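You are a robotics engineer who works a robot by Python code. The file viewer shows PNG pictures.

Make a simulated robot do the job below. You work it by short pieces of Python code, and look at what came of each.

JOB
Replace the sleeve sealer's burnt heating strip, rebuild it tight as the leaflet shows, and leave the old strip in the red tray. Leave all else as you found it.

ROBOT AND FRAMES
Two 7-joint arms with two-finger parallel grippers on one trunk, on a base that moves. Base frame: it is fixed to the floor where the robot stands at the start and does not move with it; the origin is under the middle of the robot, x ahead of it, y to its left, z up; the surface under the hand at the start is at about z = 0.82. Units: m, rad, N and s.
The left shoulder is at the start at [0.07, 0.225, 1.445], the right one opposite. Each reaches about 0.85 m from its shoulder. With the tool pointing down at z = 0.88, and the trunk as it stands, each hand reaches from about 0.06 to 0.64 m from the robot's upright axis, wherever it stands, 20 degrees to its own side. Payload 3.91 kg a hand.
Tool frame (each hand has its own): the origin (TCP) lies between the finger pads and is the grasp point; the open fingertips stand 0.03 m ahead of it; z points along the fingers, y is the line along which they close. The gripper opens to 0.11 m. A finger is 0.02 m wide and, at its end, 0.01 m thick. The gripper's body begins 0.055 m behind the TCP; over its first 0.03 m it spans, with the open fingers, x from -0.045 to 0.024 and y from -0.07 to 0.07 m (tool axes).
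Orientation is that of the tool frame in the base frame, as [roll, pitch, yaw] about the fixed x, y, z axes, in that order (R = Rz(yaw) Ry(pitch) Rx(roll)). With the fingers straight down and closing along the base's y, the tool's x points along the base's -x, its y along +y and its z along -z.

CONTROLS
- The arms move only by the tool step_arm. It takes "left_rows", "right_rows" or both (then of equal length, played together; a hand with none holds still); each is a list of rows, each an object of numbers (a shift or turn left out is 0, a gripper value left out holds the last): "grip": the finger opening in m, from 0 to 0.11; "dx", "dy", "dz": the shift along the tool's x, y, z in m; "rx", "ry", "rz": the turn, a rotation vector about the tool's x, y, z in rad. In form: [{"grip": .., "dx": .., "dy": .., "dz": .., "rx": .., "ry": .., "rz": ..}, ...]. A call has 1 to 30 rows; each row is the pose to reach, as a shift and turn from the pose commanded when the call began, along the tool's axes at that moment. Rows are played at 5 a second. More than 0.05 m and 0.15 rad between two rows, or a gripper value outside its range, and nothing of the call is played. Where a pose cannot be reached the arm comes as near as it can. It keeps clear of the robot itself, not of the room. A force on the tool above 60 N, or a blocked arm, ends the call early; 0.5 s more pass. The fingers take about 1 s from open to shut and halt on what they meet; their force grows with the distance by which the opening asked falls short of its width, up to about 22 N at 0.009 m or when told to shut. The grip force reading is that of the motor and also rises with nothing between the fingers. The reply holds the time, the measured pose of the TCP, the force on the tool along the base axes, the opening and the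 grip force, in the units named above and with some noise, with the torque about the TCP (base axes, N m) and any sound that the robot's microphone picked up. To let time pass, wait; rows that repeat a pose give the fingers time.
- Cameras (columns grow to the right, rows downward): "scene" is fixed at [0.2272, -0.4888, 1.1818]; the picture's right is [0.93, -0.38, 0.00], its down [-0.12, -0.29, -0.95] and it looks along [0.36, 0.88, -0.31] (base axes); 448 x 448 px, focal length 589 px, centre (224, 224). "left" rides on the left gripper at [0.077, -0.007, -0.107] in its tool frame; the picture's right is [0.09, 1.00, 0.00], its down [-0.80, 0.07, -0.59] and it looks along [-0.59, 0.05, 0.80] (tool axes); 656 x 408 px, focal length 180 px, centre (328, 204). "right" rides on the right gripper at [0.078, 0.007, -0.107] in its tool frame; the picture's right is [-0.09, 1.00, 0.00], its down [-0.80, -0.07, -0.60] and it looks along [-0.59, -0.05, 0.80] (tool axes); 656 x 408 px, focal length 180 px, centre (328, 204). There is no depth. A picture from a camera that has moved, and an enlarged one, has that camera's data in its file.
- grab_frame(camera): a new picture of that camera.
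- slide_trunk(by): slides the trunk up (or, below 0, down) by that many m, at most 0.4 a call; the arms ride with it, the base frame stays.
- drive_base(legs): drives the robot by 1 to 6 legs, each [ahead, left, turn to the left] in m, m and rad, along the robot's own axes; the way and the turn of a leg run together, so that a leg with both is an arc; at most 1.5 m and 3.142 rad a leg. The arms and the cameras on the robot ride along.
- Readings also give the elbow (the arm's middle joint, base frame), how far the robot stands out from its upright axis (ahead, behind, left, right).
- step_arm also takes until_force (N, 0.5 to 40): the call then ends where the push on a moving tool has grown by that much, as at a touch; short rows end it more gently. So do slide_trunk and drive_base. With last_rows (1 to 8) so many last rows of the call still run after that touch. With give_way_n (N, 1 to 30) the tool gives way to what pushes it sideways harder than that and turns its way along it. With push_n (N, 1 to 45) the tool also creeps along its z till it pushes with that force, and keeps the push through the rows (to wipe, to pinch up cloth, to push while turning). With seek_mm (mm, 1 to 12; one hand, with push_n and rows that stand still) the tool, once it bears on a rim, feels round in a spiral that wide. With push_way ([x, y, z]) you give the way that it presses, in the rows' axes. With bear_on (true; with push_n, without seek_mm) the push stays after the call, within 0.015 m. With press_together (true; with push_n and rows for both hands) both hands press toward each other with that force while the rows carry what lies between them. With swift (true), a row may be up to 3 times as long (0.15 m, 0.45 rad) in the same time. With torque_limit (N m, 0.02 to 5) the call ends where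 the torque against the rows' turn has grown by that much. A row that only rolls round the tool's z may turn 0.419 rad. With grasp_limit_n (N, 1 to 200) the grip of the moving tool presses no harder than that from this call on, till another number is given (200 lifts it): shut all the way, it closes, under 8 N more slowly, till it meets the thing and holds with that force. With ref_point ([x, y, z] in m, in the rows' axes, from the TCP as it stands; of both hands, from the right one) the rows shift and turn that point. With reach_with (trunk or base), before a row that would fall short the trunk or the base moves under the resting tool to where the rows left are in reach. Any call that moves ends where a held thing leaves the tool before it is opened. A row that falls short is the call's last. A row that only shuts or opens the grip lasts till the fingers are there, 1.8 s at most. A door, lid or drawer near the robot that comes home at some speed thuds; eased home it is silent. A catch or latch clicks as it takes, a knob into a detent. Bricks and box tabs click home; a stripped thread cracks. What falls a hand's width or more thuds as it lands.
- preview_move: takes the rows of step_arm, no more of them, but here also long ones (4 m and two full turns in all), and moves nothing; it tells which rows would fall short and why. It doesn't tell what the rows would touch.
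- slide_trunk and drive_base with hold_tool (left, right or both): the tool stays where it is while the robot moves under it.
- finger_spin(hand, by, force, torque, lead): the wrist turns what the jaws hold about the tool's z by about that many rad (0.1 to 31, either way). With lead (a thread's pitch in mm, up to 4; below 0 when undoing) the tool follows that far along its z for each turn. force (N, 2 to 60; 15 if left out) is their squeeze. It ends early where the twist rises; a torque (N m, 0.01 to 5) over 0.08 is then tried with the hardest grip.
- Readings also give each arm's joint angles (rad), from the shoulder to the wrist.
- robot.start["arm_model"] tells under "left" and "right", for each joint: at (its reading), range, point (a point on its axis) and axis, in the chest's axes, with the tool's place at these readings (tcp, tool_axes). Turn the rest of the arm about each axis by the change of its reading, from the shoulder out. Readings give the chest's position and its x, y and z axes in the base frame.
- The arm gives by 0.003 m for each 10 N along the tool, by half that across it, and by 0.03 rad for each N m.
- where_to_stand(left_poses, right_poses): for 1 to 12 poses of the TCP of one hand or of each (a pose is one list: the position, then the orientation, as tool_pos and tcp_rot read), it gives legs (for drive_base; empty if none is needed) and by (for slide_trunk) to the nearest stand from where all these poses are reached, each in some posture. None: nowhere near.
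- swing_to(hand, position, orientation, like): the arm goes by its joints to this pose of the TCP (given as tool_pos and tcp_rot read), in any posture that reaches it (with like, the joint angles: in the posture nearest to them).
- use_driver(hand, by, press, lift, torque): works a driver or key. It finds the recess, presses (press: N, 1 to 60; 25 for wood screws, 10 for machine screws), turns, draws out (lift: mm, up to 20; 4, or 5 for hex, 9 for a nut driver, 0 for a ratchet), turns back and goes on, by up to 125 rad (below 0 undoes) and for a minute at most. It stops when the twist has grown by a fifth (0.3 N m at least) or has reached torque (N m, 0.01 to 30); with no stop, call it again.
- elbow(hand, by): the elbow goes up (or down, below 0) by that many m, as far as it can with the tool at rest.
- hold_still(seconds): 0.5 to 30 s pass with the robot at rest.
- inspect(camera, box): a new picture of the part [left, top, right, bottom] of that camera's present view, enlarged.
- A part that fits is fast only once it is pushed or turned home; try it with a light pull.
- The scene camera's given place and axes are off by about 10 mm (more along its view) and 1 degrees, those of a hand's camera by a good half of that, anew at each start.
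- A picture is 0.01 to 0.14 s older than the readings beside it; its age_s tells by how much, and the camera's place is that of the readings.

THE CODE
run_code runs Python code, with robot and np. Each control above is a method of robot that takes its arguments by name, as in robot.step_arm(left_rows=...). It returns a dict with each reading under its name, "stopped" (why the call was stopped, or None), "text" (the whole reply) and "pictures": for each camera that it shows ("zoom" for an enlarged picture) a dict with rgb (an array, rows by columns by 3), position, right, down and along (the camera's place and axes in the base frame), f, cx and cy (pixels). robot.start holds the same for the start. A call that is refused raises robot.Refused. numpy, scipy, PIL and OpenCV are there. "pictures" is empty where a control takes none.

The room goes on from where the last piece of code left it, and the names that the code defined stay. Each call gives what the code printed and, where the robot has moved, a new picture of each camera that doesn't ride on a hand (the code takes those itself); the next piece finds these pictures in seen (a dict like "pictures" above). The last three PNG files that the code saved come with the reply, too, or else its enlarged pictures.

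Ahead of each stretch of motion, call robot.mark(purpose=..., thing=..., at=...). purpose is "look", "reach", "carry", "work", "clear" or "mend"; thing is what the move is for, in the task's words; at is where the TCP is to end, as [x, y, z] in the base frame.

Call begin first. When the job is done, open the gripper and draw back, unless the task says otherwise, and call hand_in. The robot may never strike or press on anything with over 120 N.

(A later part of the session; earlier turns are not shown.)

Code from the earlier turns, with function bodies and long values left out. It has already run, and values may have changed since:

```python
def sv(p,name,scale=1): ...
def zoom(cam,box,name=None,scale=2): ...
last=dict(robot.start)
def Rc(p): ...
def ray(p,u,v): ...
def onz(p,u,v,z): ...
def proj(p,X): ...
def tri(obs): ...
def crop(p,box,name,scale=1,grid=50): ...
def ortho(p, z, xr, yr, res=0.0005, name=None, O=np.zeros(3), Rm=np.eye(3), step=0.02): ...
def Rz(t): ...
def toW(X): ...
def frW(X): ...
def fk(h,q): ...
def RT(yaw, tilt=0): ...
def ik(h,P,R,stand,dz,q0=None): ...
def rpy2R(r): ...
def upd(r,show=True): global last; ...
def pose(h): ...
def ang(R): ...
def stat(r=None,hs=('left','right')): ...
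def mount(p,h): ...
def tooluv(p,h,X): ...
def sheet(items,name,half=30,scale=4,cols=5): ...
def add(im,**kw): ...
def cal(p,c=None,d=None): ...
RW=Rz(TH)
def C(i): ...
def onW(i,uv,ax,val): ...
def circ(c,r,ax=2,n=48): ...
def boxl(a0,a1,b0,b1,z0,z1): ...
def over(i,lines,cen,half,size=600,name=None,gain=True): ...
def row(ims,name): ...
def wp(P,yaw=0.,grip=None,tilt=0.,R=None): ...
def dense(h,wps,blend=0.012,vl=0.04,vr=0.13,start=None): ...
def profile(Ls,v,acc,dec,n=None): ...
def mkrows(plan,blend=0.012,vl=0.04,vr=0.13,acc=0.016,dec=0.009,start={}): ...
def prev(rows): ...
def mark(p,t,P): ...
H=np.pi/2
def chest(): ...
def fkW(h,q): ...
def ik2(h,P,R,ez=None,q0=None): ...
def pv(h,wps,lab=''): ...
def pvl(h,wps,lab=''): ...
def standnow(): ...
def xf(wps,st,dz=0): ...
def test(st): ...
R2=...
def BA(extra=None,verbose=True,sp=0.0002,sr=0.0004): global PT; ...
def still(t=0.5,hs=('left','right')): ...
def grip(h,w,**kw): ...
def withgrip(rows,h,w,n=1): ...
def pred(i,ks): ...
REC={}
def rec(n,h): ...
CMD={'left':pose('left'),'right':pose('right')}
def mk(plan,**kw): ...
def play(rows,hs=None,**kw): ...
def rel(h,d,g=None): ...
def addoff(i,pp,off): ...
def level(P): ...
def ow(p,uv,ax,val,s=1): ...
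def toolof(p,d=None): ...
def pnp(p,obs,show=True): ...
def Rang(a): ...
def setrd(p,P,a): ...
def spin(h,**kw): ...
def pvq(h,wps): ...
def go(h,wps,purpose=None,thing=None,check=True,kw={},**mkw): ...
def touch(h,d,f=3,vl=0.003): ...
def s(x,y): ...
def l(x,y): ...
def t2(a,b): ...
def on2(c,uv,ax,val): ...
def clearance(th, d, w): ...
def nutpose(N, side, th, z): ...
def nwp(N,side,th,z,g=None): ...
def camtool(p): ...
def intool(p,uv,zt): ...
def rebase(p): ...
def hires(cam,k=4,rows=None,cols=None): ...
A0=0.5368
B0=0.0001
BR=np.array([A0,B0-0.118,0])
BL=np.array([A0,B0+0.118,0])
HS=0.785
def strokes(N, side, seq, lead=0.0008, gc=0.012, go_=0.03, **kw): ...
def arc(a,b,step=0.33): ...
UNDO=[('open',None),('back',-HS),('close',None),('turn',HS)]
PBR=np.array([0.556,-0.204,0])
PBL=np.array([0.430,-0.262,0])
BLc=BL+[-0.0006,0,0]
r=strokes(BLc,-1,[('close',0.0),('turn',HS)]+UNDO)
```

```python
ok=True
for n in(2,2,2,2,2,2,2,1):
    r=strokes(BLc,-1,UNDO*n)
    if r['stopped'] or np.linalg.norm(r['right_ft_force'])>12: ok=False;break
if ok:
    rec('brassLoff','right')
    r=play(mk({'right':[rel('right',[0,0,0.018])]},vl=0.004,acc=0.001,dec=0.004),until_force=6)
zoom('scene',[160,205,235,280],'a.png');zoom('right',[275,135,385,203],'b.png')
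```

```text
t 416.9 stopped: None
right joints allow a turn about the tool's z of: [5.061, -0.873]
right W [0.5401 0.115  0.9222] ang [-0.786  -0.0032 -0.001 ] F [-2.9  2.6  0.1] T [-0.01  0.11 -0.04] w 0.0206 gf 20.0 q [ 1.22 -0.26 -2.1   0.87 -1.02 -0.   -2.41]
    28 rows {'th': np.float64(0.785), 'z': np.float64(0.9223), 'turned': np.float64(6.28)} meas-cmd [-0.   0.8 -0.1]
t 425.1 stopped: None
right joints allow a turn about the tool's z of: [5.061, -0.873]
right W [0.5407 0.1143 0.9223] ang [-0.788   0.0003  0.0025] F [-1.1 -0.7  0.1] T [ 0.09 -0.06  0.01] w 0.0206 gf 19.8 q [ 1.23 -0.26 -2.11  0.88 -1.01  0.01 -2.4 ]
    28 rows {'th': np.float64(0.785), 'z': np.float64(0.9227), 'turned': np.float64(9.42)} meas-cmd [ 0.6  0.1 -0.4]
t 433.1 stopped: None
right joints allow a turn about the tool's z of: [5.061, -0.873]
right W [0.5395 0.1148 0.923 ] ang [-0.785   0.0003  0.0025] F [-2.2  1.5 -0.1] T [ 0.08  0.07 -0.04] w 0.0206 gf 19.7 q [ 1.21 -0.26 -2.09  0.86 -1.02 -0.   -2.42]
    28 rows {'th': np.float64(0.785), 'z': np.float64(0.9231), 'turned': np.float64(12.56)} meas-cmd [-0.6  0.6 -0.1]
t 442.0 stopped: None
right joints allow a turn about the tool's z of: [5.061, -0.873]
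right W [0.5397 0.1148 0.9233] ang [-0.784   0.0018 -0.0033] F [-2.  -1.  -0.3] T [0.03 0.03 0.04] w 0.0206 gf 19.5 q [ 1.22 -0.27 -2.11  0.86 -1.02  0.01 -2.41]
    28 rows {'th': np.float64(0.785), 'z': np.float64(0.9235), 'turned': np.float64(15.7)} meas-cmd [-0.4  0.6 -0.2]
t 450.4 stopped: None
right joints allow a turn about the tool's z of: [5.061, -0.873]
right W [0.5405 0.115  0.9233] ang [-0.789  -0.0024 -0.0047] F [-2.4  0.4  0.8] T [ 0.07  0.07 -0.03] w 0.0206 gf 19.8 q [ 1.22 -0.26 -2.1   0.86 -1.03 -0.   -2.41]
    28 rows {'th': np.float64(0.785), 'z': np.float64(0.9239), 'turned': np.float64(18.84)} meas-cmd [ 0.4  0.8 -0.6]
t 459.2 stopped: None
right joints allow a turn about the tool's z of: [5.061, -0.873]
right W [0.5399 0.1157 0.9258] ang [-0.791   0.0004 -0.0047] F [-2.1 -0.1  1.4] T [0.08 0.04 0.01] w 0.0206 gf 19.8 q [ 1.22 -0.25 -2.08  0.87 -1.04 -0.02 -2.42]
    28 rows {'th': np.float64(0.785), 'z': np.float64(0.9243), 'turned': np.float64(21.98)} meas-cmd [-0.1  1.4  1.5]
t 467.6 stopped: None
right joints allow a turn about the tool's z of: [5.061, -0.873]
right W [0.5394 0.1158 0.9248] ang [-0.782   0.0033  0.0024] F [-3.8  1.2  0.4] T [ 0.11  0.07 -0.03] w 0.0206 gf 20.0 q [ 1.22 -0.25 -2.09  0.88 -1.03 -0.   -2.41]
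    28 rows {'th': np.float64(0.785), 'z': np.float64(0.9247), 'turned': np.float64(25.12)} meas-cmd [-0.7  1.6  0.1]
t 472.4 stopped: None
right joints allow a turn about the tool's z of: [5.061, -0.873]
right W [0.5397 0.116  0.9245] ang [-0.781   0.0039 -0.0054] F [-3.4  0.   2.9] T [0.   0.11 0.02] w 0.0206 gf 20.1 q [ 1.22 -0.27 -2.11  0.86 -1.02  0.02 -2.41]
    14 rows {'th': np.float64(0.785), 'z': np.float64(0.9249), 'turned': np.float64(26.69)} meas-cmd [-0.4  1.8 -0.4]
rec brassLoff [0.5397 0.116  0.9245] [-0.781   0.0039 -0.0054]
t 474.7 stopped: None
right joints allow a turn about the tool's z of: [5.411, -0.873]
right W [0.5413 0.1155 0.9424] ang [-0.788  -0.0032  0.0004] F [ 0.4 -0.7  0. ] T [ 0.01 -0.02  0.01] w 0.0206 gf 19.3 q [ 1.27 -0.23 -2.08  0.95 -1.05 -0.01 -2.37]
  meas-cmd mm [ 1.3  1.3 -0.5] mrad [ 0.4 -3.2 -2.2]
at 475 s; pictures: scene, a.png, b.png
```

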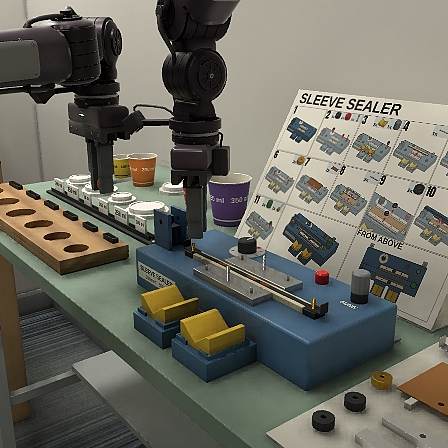

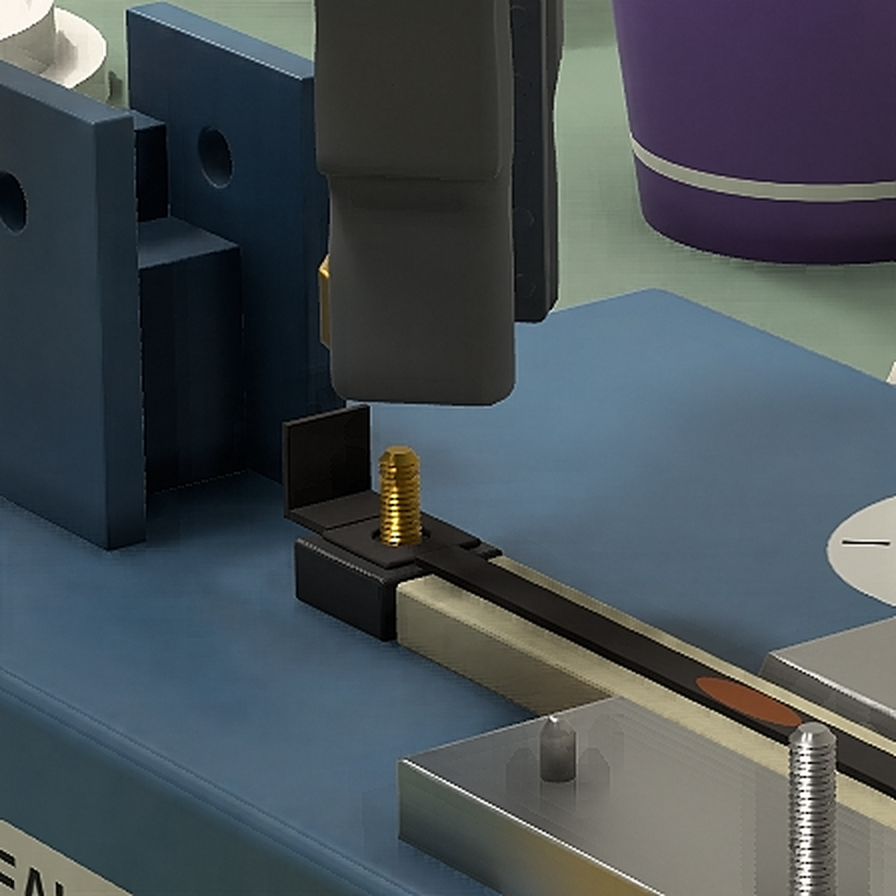

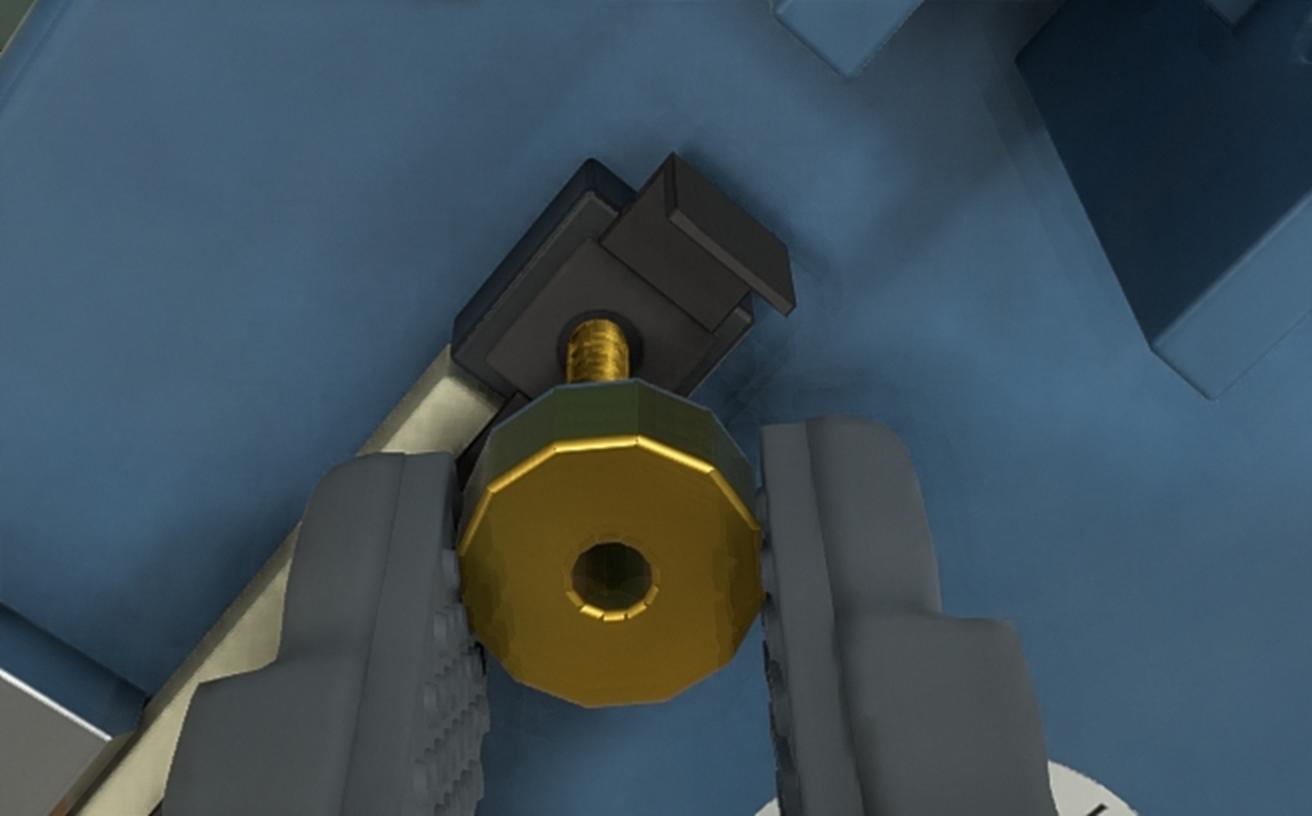

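```python
go('right',[nwp([0.525,0.06],-1,0.6,0.962),nwp([0.445,-0.235],-1,0,0.945),nwp(PBL,-1,0,0.90),nwp(PBL,-1,0,0.863)],'carry','left brass nut',blend=0.012,dec=0.006)
r=touch('right',[0,0,-0.013])
rec('brassLpark','right');zoom('right',[275,135,385,203],'a.png')
TAB=B0-0.1337
if r['stopped'] and abs(REC['brassLpark'][0][2]-0.8555)<0.003:
    mark('clear','left brass nut',REC['brassLpark'][0]+[0,0,0.06])
    grip('right',0.030)
    P=toW(CMD['right'][0])
    go('right',[wp([P[0],P[1],0.915],-H,0.03),wp([0.50,-0.18,0.955],-H,0.024),wp([A0,TAB-0.002,0.95],-H,0.022),wp([A0,TAB-0.002,0.9195],-H,0.022)],'reach','old heating strip',blend=0.008,dec=0.004)
    zoom('scene',[275,260,350,335],'b.png');zoom('right',[275,125,385,203],'c.png')
    for tl in(0.2,0.35,0.5,0.65):
        print(tl,[pvq('right',[wp([A0,-0.136,0.96+dz],-H),wp([0.58,-0.45,0.95+dz],-H),wp([0.8,-0.51,0.94+dz],-H,tilt=tl),wp([0.86-0.024*np.sin(tl),-0.52,0.86+dz],-H,tilt=tl)]) for dz in(0,0.06,0.12)])
```

```text
t 478.8 stopped: None
right joints allow a turn about the tool's z of: [6.283, -1.047]
right W [ 0.4302 -0.2681  0.8644] ang [-1.573  -0.0046 -0.    ] F [-0.4  0.3 -0.3] T [-0.   -0.01  0.  ] w 0.0206 gf 20.0 q [ 0.97  0.96 -2.18  1.89 -0.52 -0.61 -2.16]
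  meas-cmd mm [ 0.2 -0.6  1.4] mrad [-0.  -4.6 -2.2]
t 480.3 stopped: stopped in row 5 (right hand): the force on the tool changed by as much as was asked; the commanded pose now lies on the row's line, as far along as the tool got
right joints allow a turn about the tool's z of: [6.283, -1.047] | stopped in row 5 (right hand): the force on the tool changed by as much as was asked; the commanded pose now lies on the row's line, as far along as the tool got
right W [ 0.4304 -0.2671  0.8549] ang [-1.575  -0.0056  0.002 ] F [-0.5  0.  -0.4] T [-0.   -0.04  0.  ] w 0.0206 gf 19.9 q [ 0.96  0.94 -2.18  1.86 -0.51 -0.61 -2.16]
  meas-cmd mm [0. 0. 0.] mrad [0. 0. 0.]
rec brassLpark [ 0.4304 -0.2671  0.8549] [-1.575  -0.0056  0.002 ]
t 481.1 stopped: None
right joints allow a turn about the tool's z of: [6.283, -1.047]
right W [ 0.429  -0.2677  0.8558] ang [-1.572  -0.0036 -0.001 ] F [ 1.  -0.2  0. ] T [-0.02 -0.03  0.02] w 0.0296 gf 0.1 q [ 0.96  0.94 -2.18  1.86 -0.5  -0.61 -2.16]
  meas-cmd mm [-1.4 -0.6  0.9] mrad [-3.  2.  3.]
t 484.3 stopped: None
right joints allow a turn about the tool's z of: [5.411, -1.396]
right W [ 0.5368 -0.1352  0.9196] ang [-1.572  -0.0006 -0.005 ] F [0.4 0.7 0.7] T [0.02 0.01 0.  ] w 0.022 gf 0.1 q [ 1.15  0.62 -1.94  1.69 -0.99 -0.41 -1.83]
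  meas-cmd mm [0.  0.4 0.1] mrad [-5.  -0.6 -1.2]
0.2 ['4 joint 3 at its end (1 ', '4 the arm is stretched', '.']
0.35 ['4 the arm is stretched', '.', '.']
0.5 ['4 the arm is stretched', '.', '.']
0.65 ['.', '.', '.']
at 484 s; pictures: scene, a.png, b.png, c.png
```

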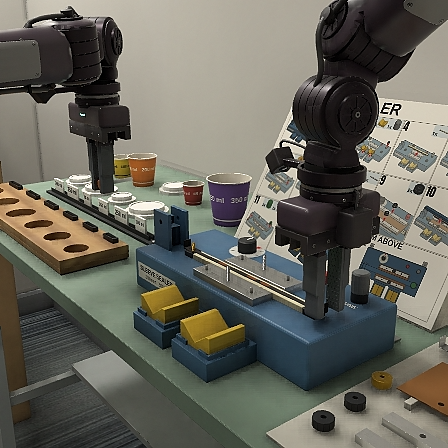

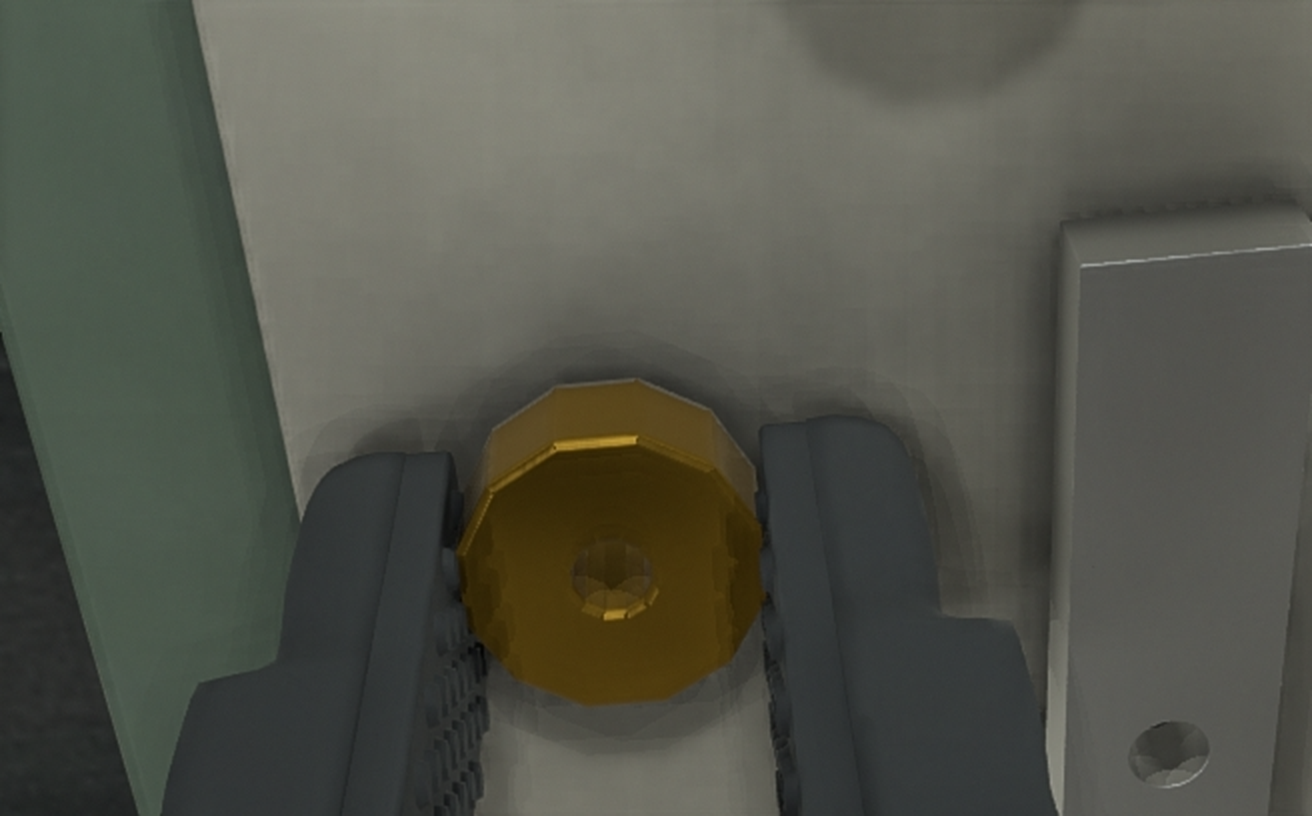

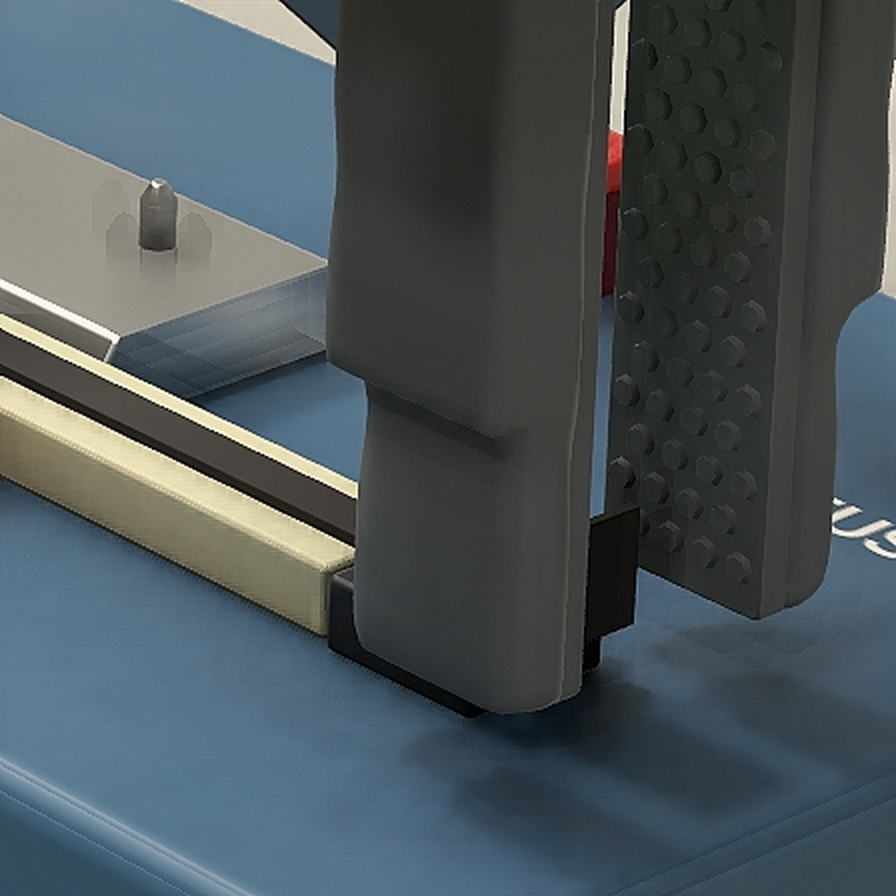

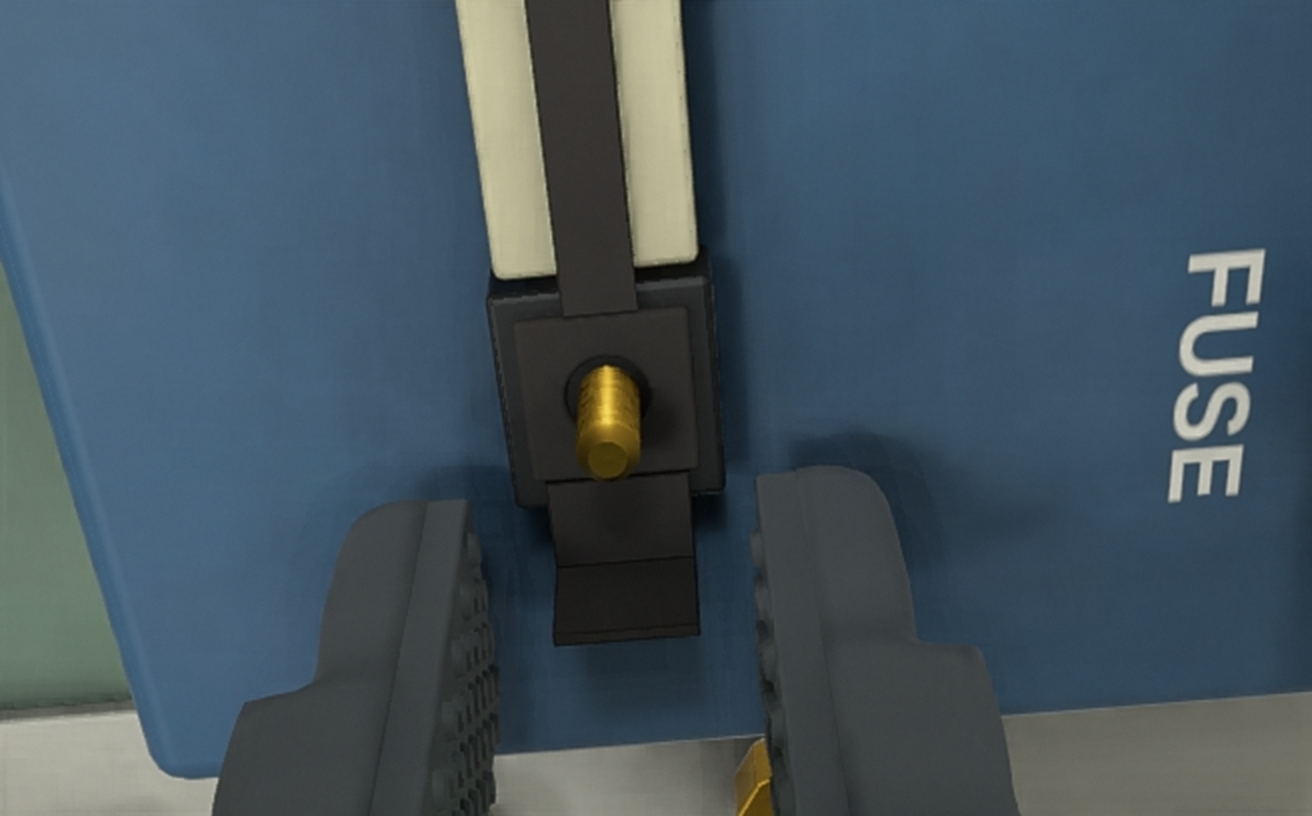

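```python
Sseat=hires('scene',rows=[2],cols=[1,2]);Lseat=hires('left',rows=[1,2],cols=[0,1])
mark('work','old heating strip',[A0,TAB-0.002,0.945])
grip('right',0.0);rec('strip','right');Rstrip=hires('right',rows=[0,1,2],cols=[1,2])
if 0.0095<last['right_grip_width']<0.0125:
    r=play(mk({'right':[rel('right',[0,0,0.024])]},vl=0.004,acc=0.002,dec=0.004),until_force=6)
S=hires('scene',rows=[1,2],cols=[1,2,3]);crop(S,[650,850,1400,1340],'a.png',1.8,50)
zoom('left',[150,160,260,228],'b.png');Rb=hires('right',rows=[0,1,2],cols=[1,2]);row([Rstrip['rgb'][0:900,1100:1500],Rb['rgb'][0:900,1100:1500]],'c.png')
```

```text
t 485.1 stopped: None
right joints allow a turn about the tool's z of: [5.411, -1.396]
right W [ 0.5365 -0.1353  0.9199] ang [-1.572  -0.0006 -0.005 ] F [ 0.1 -0.7  0.7] T [ 0.01  0.02 -0.01] w 0.011 gf 22.1 q [ 1.15  0.62 -1.94  1.7  -0.99 -0.41 -1.83]
  meas-cmd mm [-0.3  0.3  0.4] mrad [-5.  -0.6 -1.2]
rec strip [ 0.5365 -0.1353  0.9199] [-1.572  -0.0006 -0.005 ]
t 487.1 stopped: None
right joints allow a turn about the tool's z of: [5.061, -1.396]
right W [ 0.537  -0.1353  0.9456] ang [-1.572  -0.0006 -0.005 ] F [ 0.2 -0.6  0. ] T [0.02 0.03 0.  ] w 0.011 gf 21.8 q [ 1.19  0.65 -1.92  1.76 -1.05 -0.4  -1.79]
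  meas-cmd mm [0.2 0.3 2.1] mrad [-5.  -0.6 -1.2]
at 487 s; pictures: scene, a.png, b.png, c.png
```

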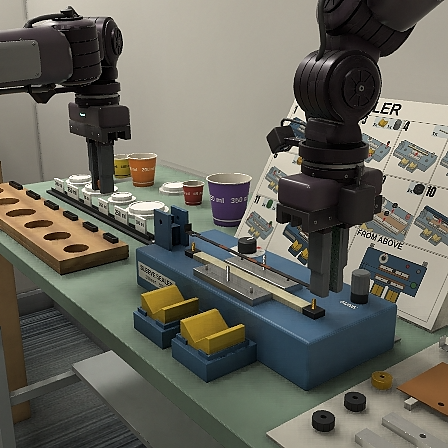

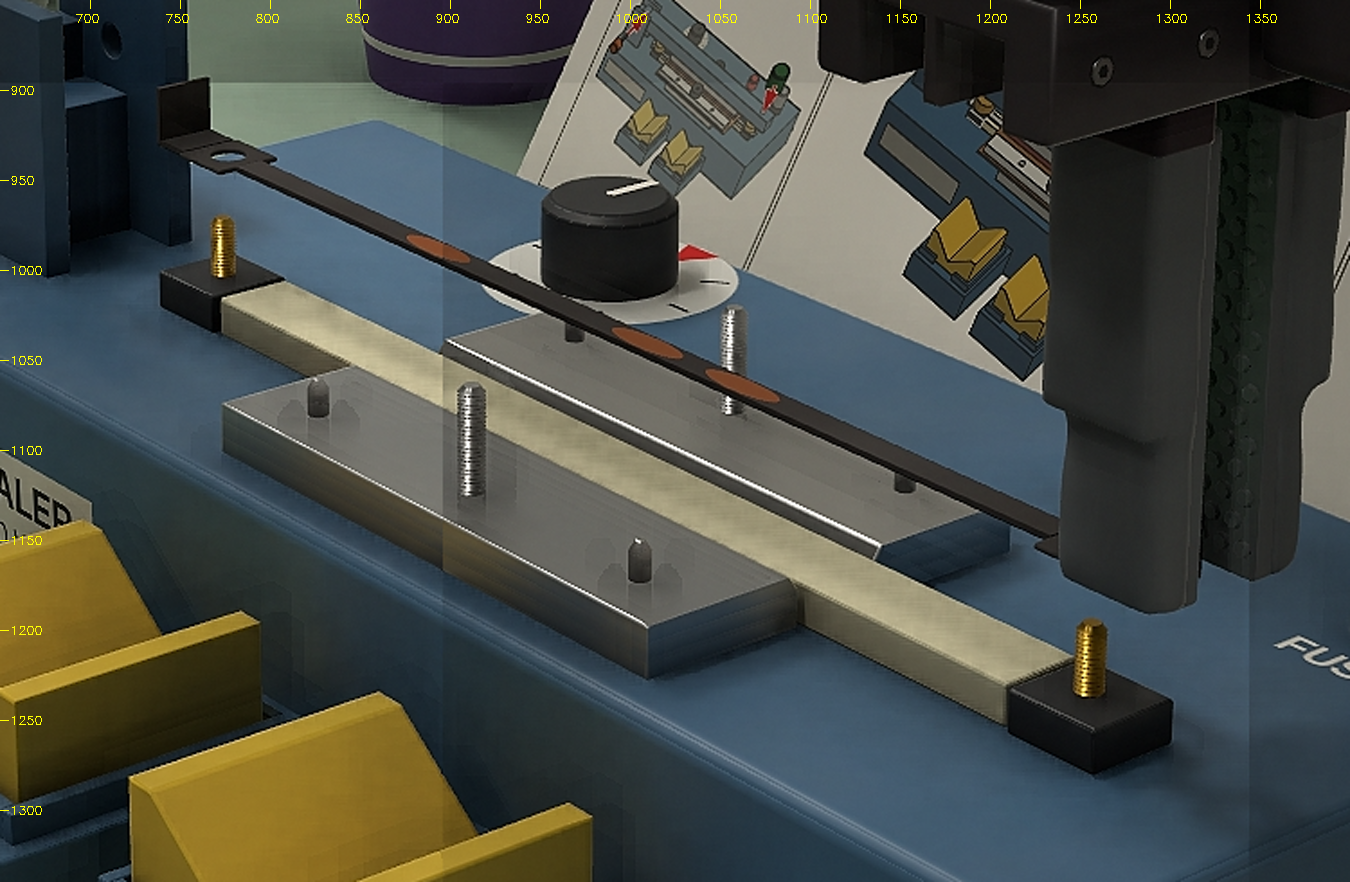

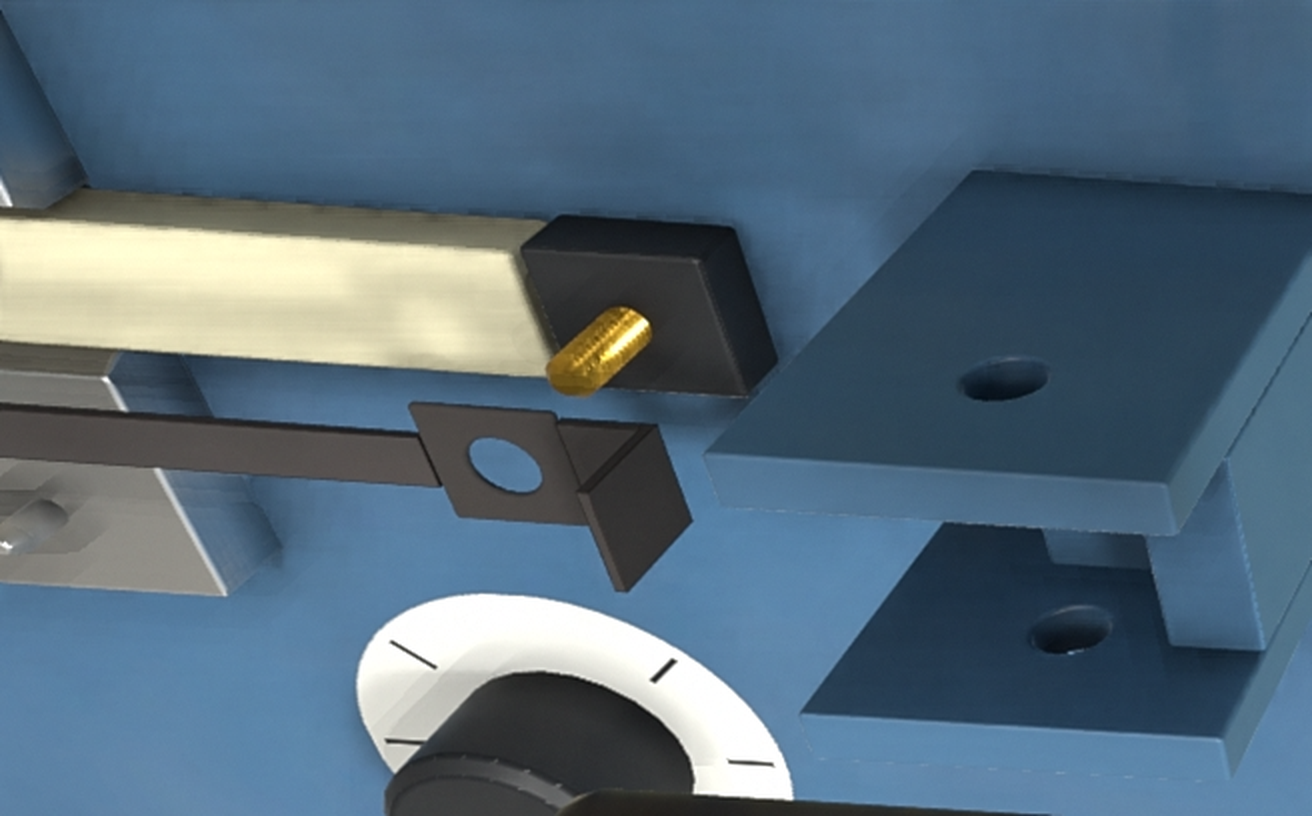

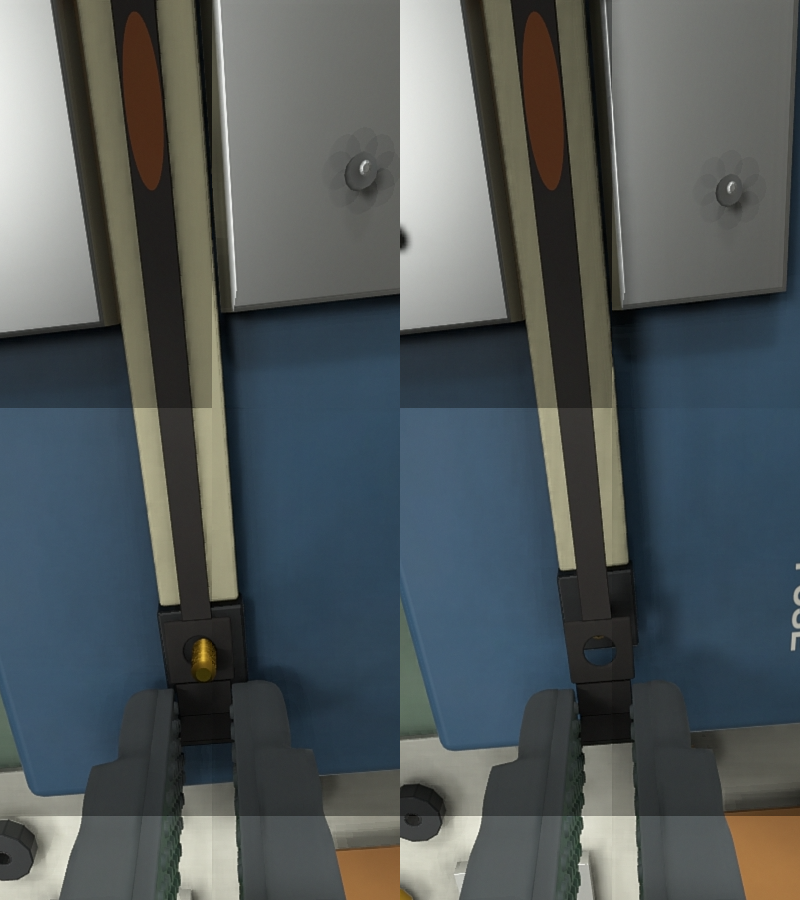

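```python
crop(R2,[0,0,1200,1100],'a.png',1,100)
a0,b0,h0=standnow()
for z in(0.15,0.2,0.25,0.3):
    f=lambda uv:np.round(Rz(-h0)@(onW('R2',uv,2,z)-[a0,b0,0]),3)[:2]
    print(z,'base rim',f((715,190)),f((687,328)),f((930,647)),'col foot',f((850,378)),f((925,485)))
print('edge',onW('R2',(860,330),2,0.819),onW('R2',(1040,760),2,0.819))
for d in(0.06,0.08,0.10,0.12):
    st=(a0+d,b0,h0)
    print(d,[pvq('right',xf([wp([A0+d,-0.136,0.96],-H),wp([0.58+d,-0.45,0.95],-H),wp([0.84,-0.51,0.92],-H,tilt=tl),wp([0.858-0.033*np.sin(tl),-0.508,0.854],-H,tilt=tl)],st)) for tl in(0,0.1)])
```

```text
0.15 base rim [-0.124  0.286] [-0.25   0.211] [-0.251 -0.197] col foot [-0.116  0.106] [-0.112 -0.02 ]
0.2 base rim [-0.096  0.271] [-0.216  0.2  ] [-0.216 -0.187] col foot [-0.088  0.1  ] [-0.085 -0.019]
0.25 base rim [-0.068  0.256] [-0.181  0.189] [-0.182 -0.177] col foot [-0.061  0.094] [-0.058 -0.019]
0.3 base rim [-0.04   0.241] [-0.147  0.177] [-0.147 -0.168] col foot [-0.034  0.088] [-0.031 -0.018]
edge [0.3873 0.0076 0.819 ] [ 0.394  -0.1701  0.819 ]
0.06 ['4 joint 3, 4 at its end ', '4 the arm is stretched']
0.08 ['4 joint 3, 4 at its end ', '.']
0.1 ['.', '.']
0.12 ['.', '.']
at 487 s; pictures: scene, a.png
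```

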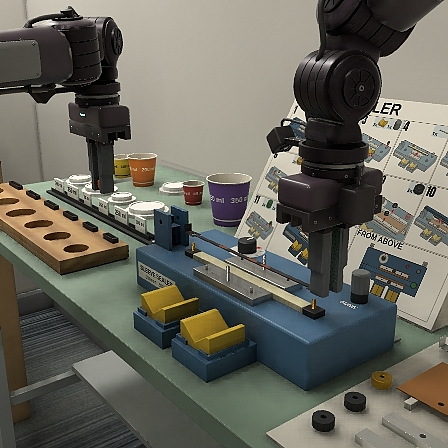

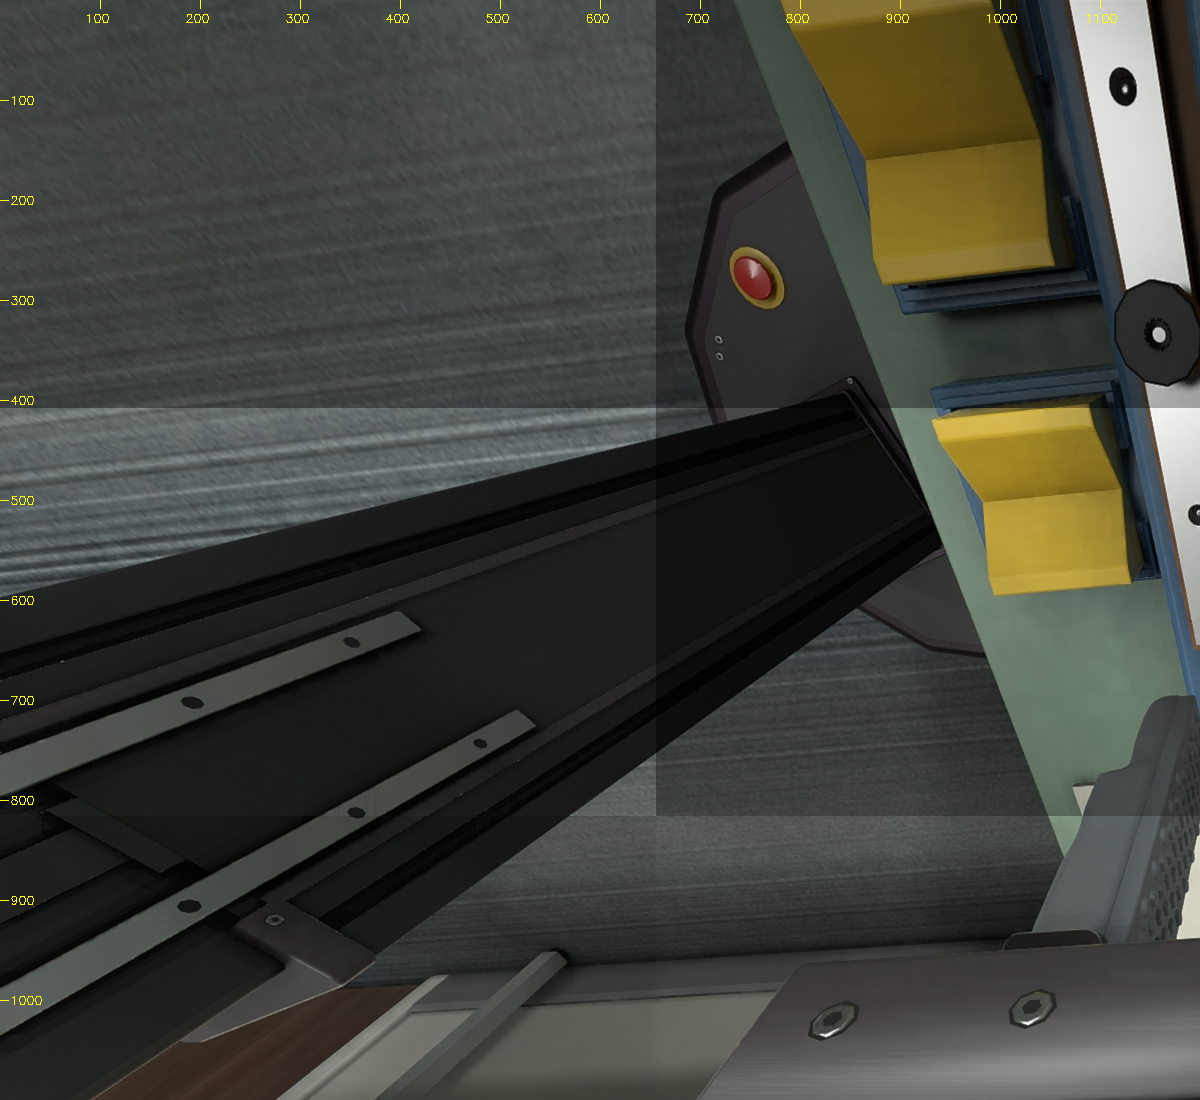

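```python
z=zoom('scene',[0,240,208,448],'a.png');z['cam']='scene'
for zz in(0.1,0.15,0.2,0.25,0.3,0.4):
    print(zz,'shelf',onW('S0',(73*4,367*4),2,zz),onW('S0',(160*4,444*4),2,zz),'bar at leg',onW('S0',(12*4,395*4),2,zz))
print('legfoot',onW('S0',(22*4,421*4),2,0))
```

```text
0.1 shelf [0.7609 1.1755 0.1   ] [0.7851 0.6555 0.1   ] bar at leg [0.5404 1.1389 0.1   ]
0.15 shelf [0.7297 1.0965 0.15  ] [0.7528 0.6005 0.15  ] bar at leg [0.5194 1.0616 0.15  ]
0.2 shelf [0.6986 1.0175 0.2   ] [0.7205 0.5456 0.2   ] bar at leg [0.4984 0.9843 0.2   ]
0.25 shelf [0.6674 0.9385 0.25  ] [0.6882 0.4906 0.25  ] bar at leg [0.4775 0.907  0.25  ]
0.3 shelf [0.6362 0.8595 0.3   ] [0.656  0.4357 0.3   ] bar at leg [0.4565 0.8297 0.3   ]
0.4 shelf [0.5739 0.7015 0.4   ] [0.5914 0.3258 0.4   ] bar at leg [0.4146 0.6751 0.4   ]
legfoot [0.5588 1.1309 0.    ]
at 487 s; pictures: a.png
```

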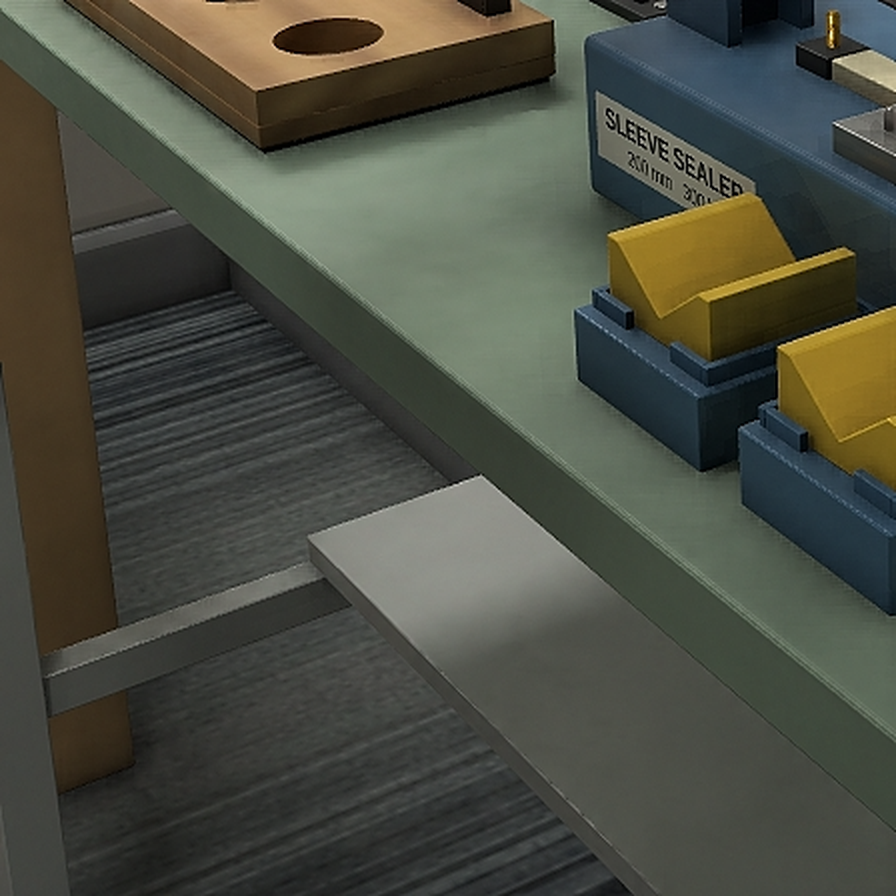

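```python
go('right',[wp([A0,-0.20,0.958],-H),wp([0.56,-0.47,0.955],-H),wp([0.76,-0.508,0.945],-H)],'carry','old heating strip',blend=0.03)
def drive(dW):
    a0,b0,h0=standnow();u=Rz(-h0)@np.array([dW[0],dW[1],0])
    r=robot.drive_base(legs=[[float(u[0]),float(u[1]),0.]]);upd(r,False);stat(r);print('stand',standnow())
    upd(robot.hold_still(seconds=0.5),False)
    for h in('left','right'): CMD[h]=pose(h)
    return r
mark('carry','old heating strip',[0.86,-0.508,0.945])
drive([0.1,0])
Rt=hires('right',rows=[0,1,2]);crop(Rt,[300,0,2400,1100],'a.png',0.65,100)
ortho(C(Rt),0.822,(0.72,1.0),(-0.62,-0.36),0.0003,'c.png',Rm=RW,step=0.01)
```

```text
t 491.6 stopped: None
right joints allow a turn about the tool's z of: [6.283, -0.349]
right W [ 0.758  -0.5059  0.9453] ang [-1.57    0.0006 -0.005 ] F [-0.6  0.6 -0.2] T [-0.03  0.02  0.03] w 0.011 gf 22.3 q [ 1.23  0.95 -2.03  0.77 -0.88  0.34 -2.85]
  meas-cmd mm [-2.   2.1  0.3] mrad [-5.   0.6  0.8]
t 493.5 stopped: None
left W [0.5805 0.2791 0.982 ] ang [-0.0028  0.001   0.0036] F [-0.2  0.1  0.5] T [-0.03 -0.    0.02] w 0.0166 gf 21.6 q [-0.05  0.07 -0.03  1.76  0.48 -1.72 -0.74]
right W [ 0.8595 -0.505   0.9439] ang [-1.57    0.0026 -0.007 ] F [-0.1  0.5 -1.1] T [-0.    0.02  0.01] w 0.011 gf 22.0 q [ 1.23  0.95 -2.03  0.78 -0.88  0.34 -2.85]
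stand (np.float64(0.24739408097506138), np.float64(-0.0987738259788734), np.float64(0.29261555859446875))
at 494 s; pictures: scene, a.png, c.png
```

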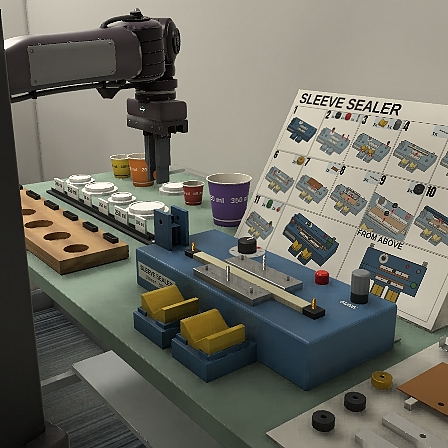

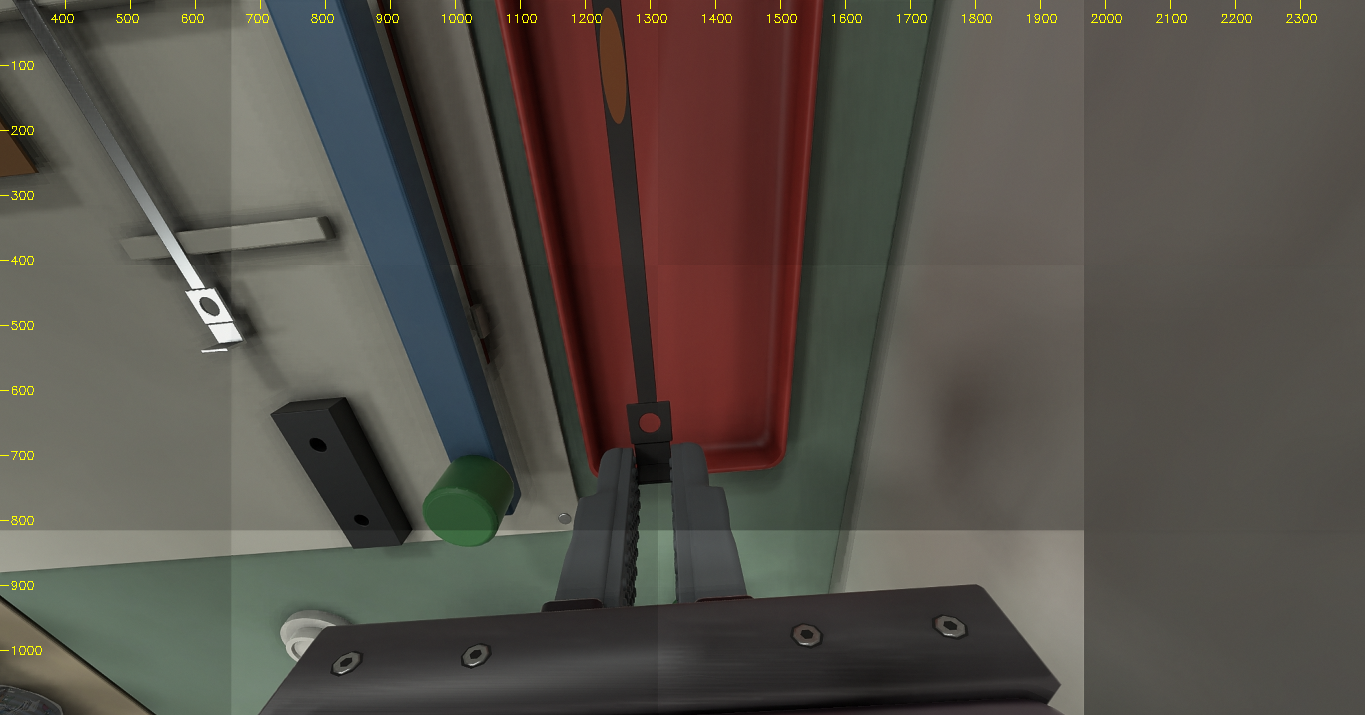

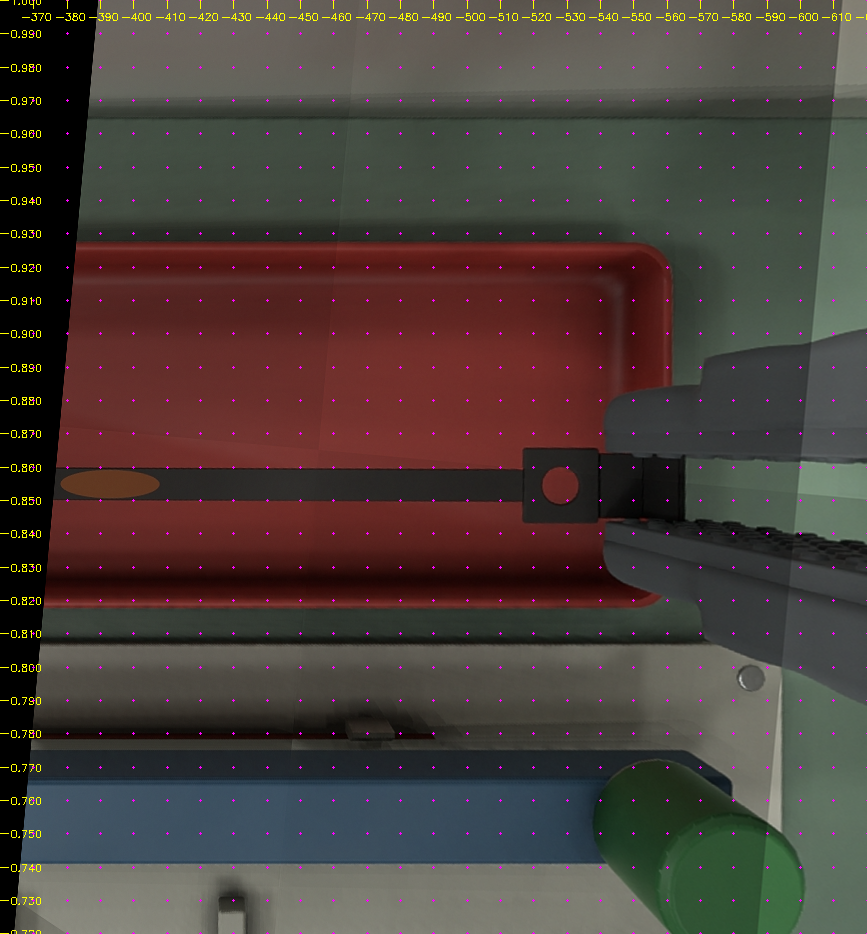

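```python
for tl in(0,0.06,0.12):
    w=[wp([0.862-0.033*np.sin(tl),-0.512,0.90],-H,tilt=tl),wp([0.862-0.033*np.sin(tl),-0.513,0.85],-H,tilt=tl)]
    t=robot.preview_move(**mk({'right':w}))['text'];print(tl,t)
    if 'short' not in t: break
else: raise Exception('no reach')
go('right',[w[0],wp([0.862-0.033*np.sin(tl),-0.513,0.864],-H,tilt=tl)],'carry','old heating strip',dec=0.006)
r=touch('right',[0,0,-0.013],f=2.5)
Rt=hires('right',rows=[0,1,2],cols=[1,2]);crop(Rt,[700,0,1950,1000],'a.png',0.8,100)
zoom('left',[20,150,200,290],'b.png')
```

```text
0 right hand would fall short: row 6 (row 6: joint 3 at its end (1 is at the shoulder); short by 0.004 m and 0.0 rad; the last pose is in reach with the trunk moved by -0.1 m; with reach_with the robot looks for a place from which the rows are in reach)
0.06 every row is in reach
t 495.9 stopped: None
right joints allow a turn about the tool's z of: [5.934, -0.698]
right W [ 0.8591 -0.5116  0.8651] ang [-1.571  -0.0606 -0.    ] F [-0.4 -0.2 -0.7] T [-0.03 -0.01  0.04] w 0.011 gf 21.7 q [ 0.97  0.71 -2.1   0.38 -0.59  0.53 -2.73]
  meas-cmd mm [-0.9  1.5  1.1] mrad [ 0.  -0.6 -0.2]
t 497.5 stopped: stopped in row 6 (right hand): the force on the tool changed by as much as was asked; the commanded pose now lies on the row's line, as far along as the tool got
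right joints allow a turn about the tool's z of: [5.76, -0.698] | stopped in row 6 (right hand): the force on the tool changed by as much as was asked; the commanded pose now lies on the row's line, as far along as the tool got
right W [ 0.859  -0.5123  0.8572] ang [-1.571  -0.0606 -0.    ] F [0.2 0.8 1.3] T [ 0.02 -0.03  0.01] w 0.011 gf 22.3 q [ 0.94  0.67 -2.17  0.31 -0.53  0.59 -2.66]
  meas-cmd mm [0. 0. 0.] mrad [0. 0. 0.]
at 498 s; pictures: scene, a.png, b.png
```

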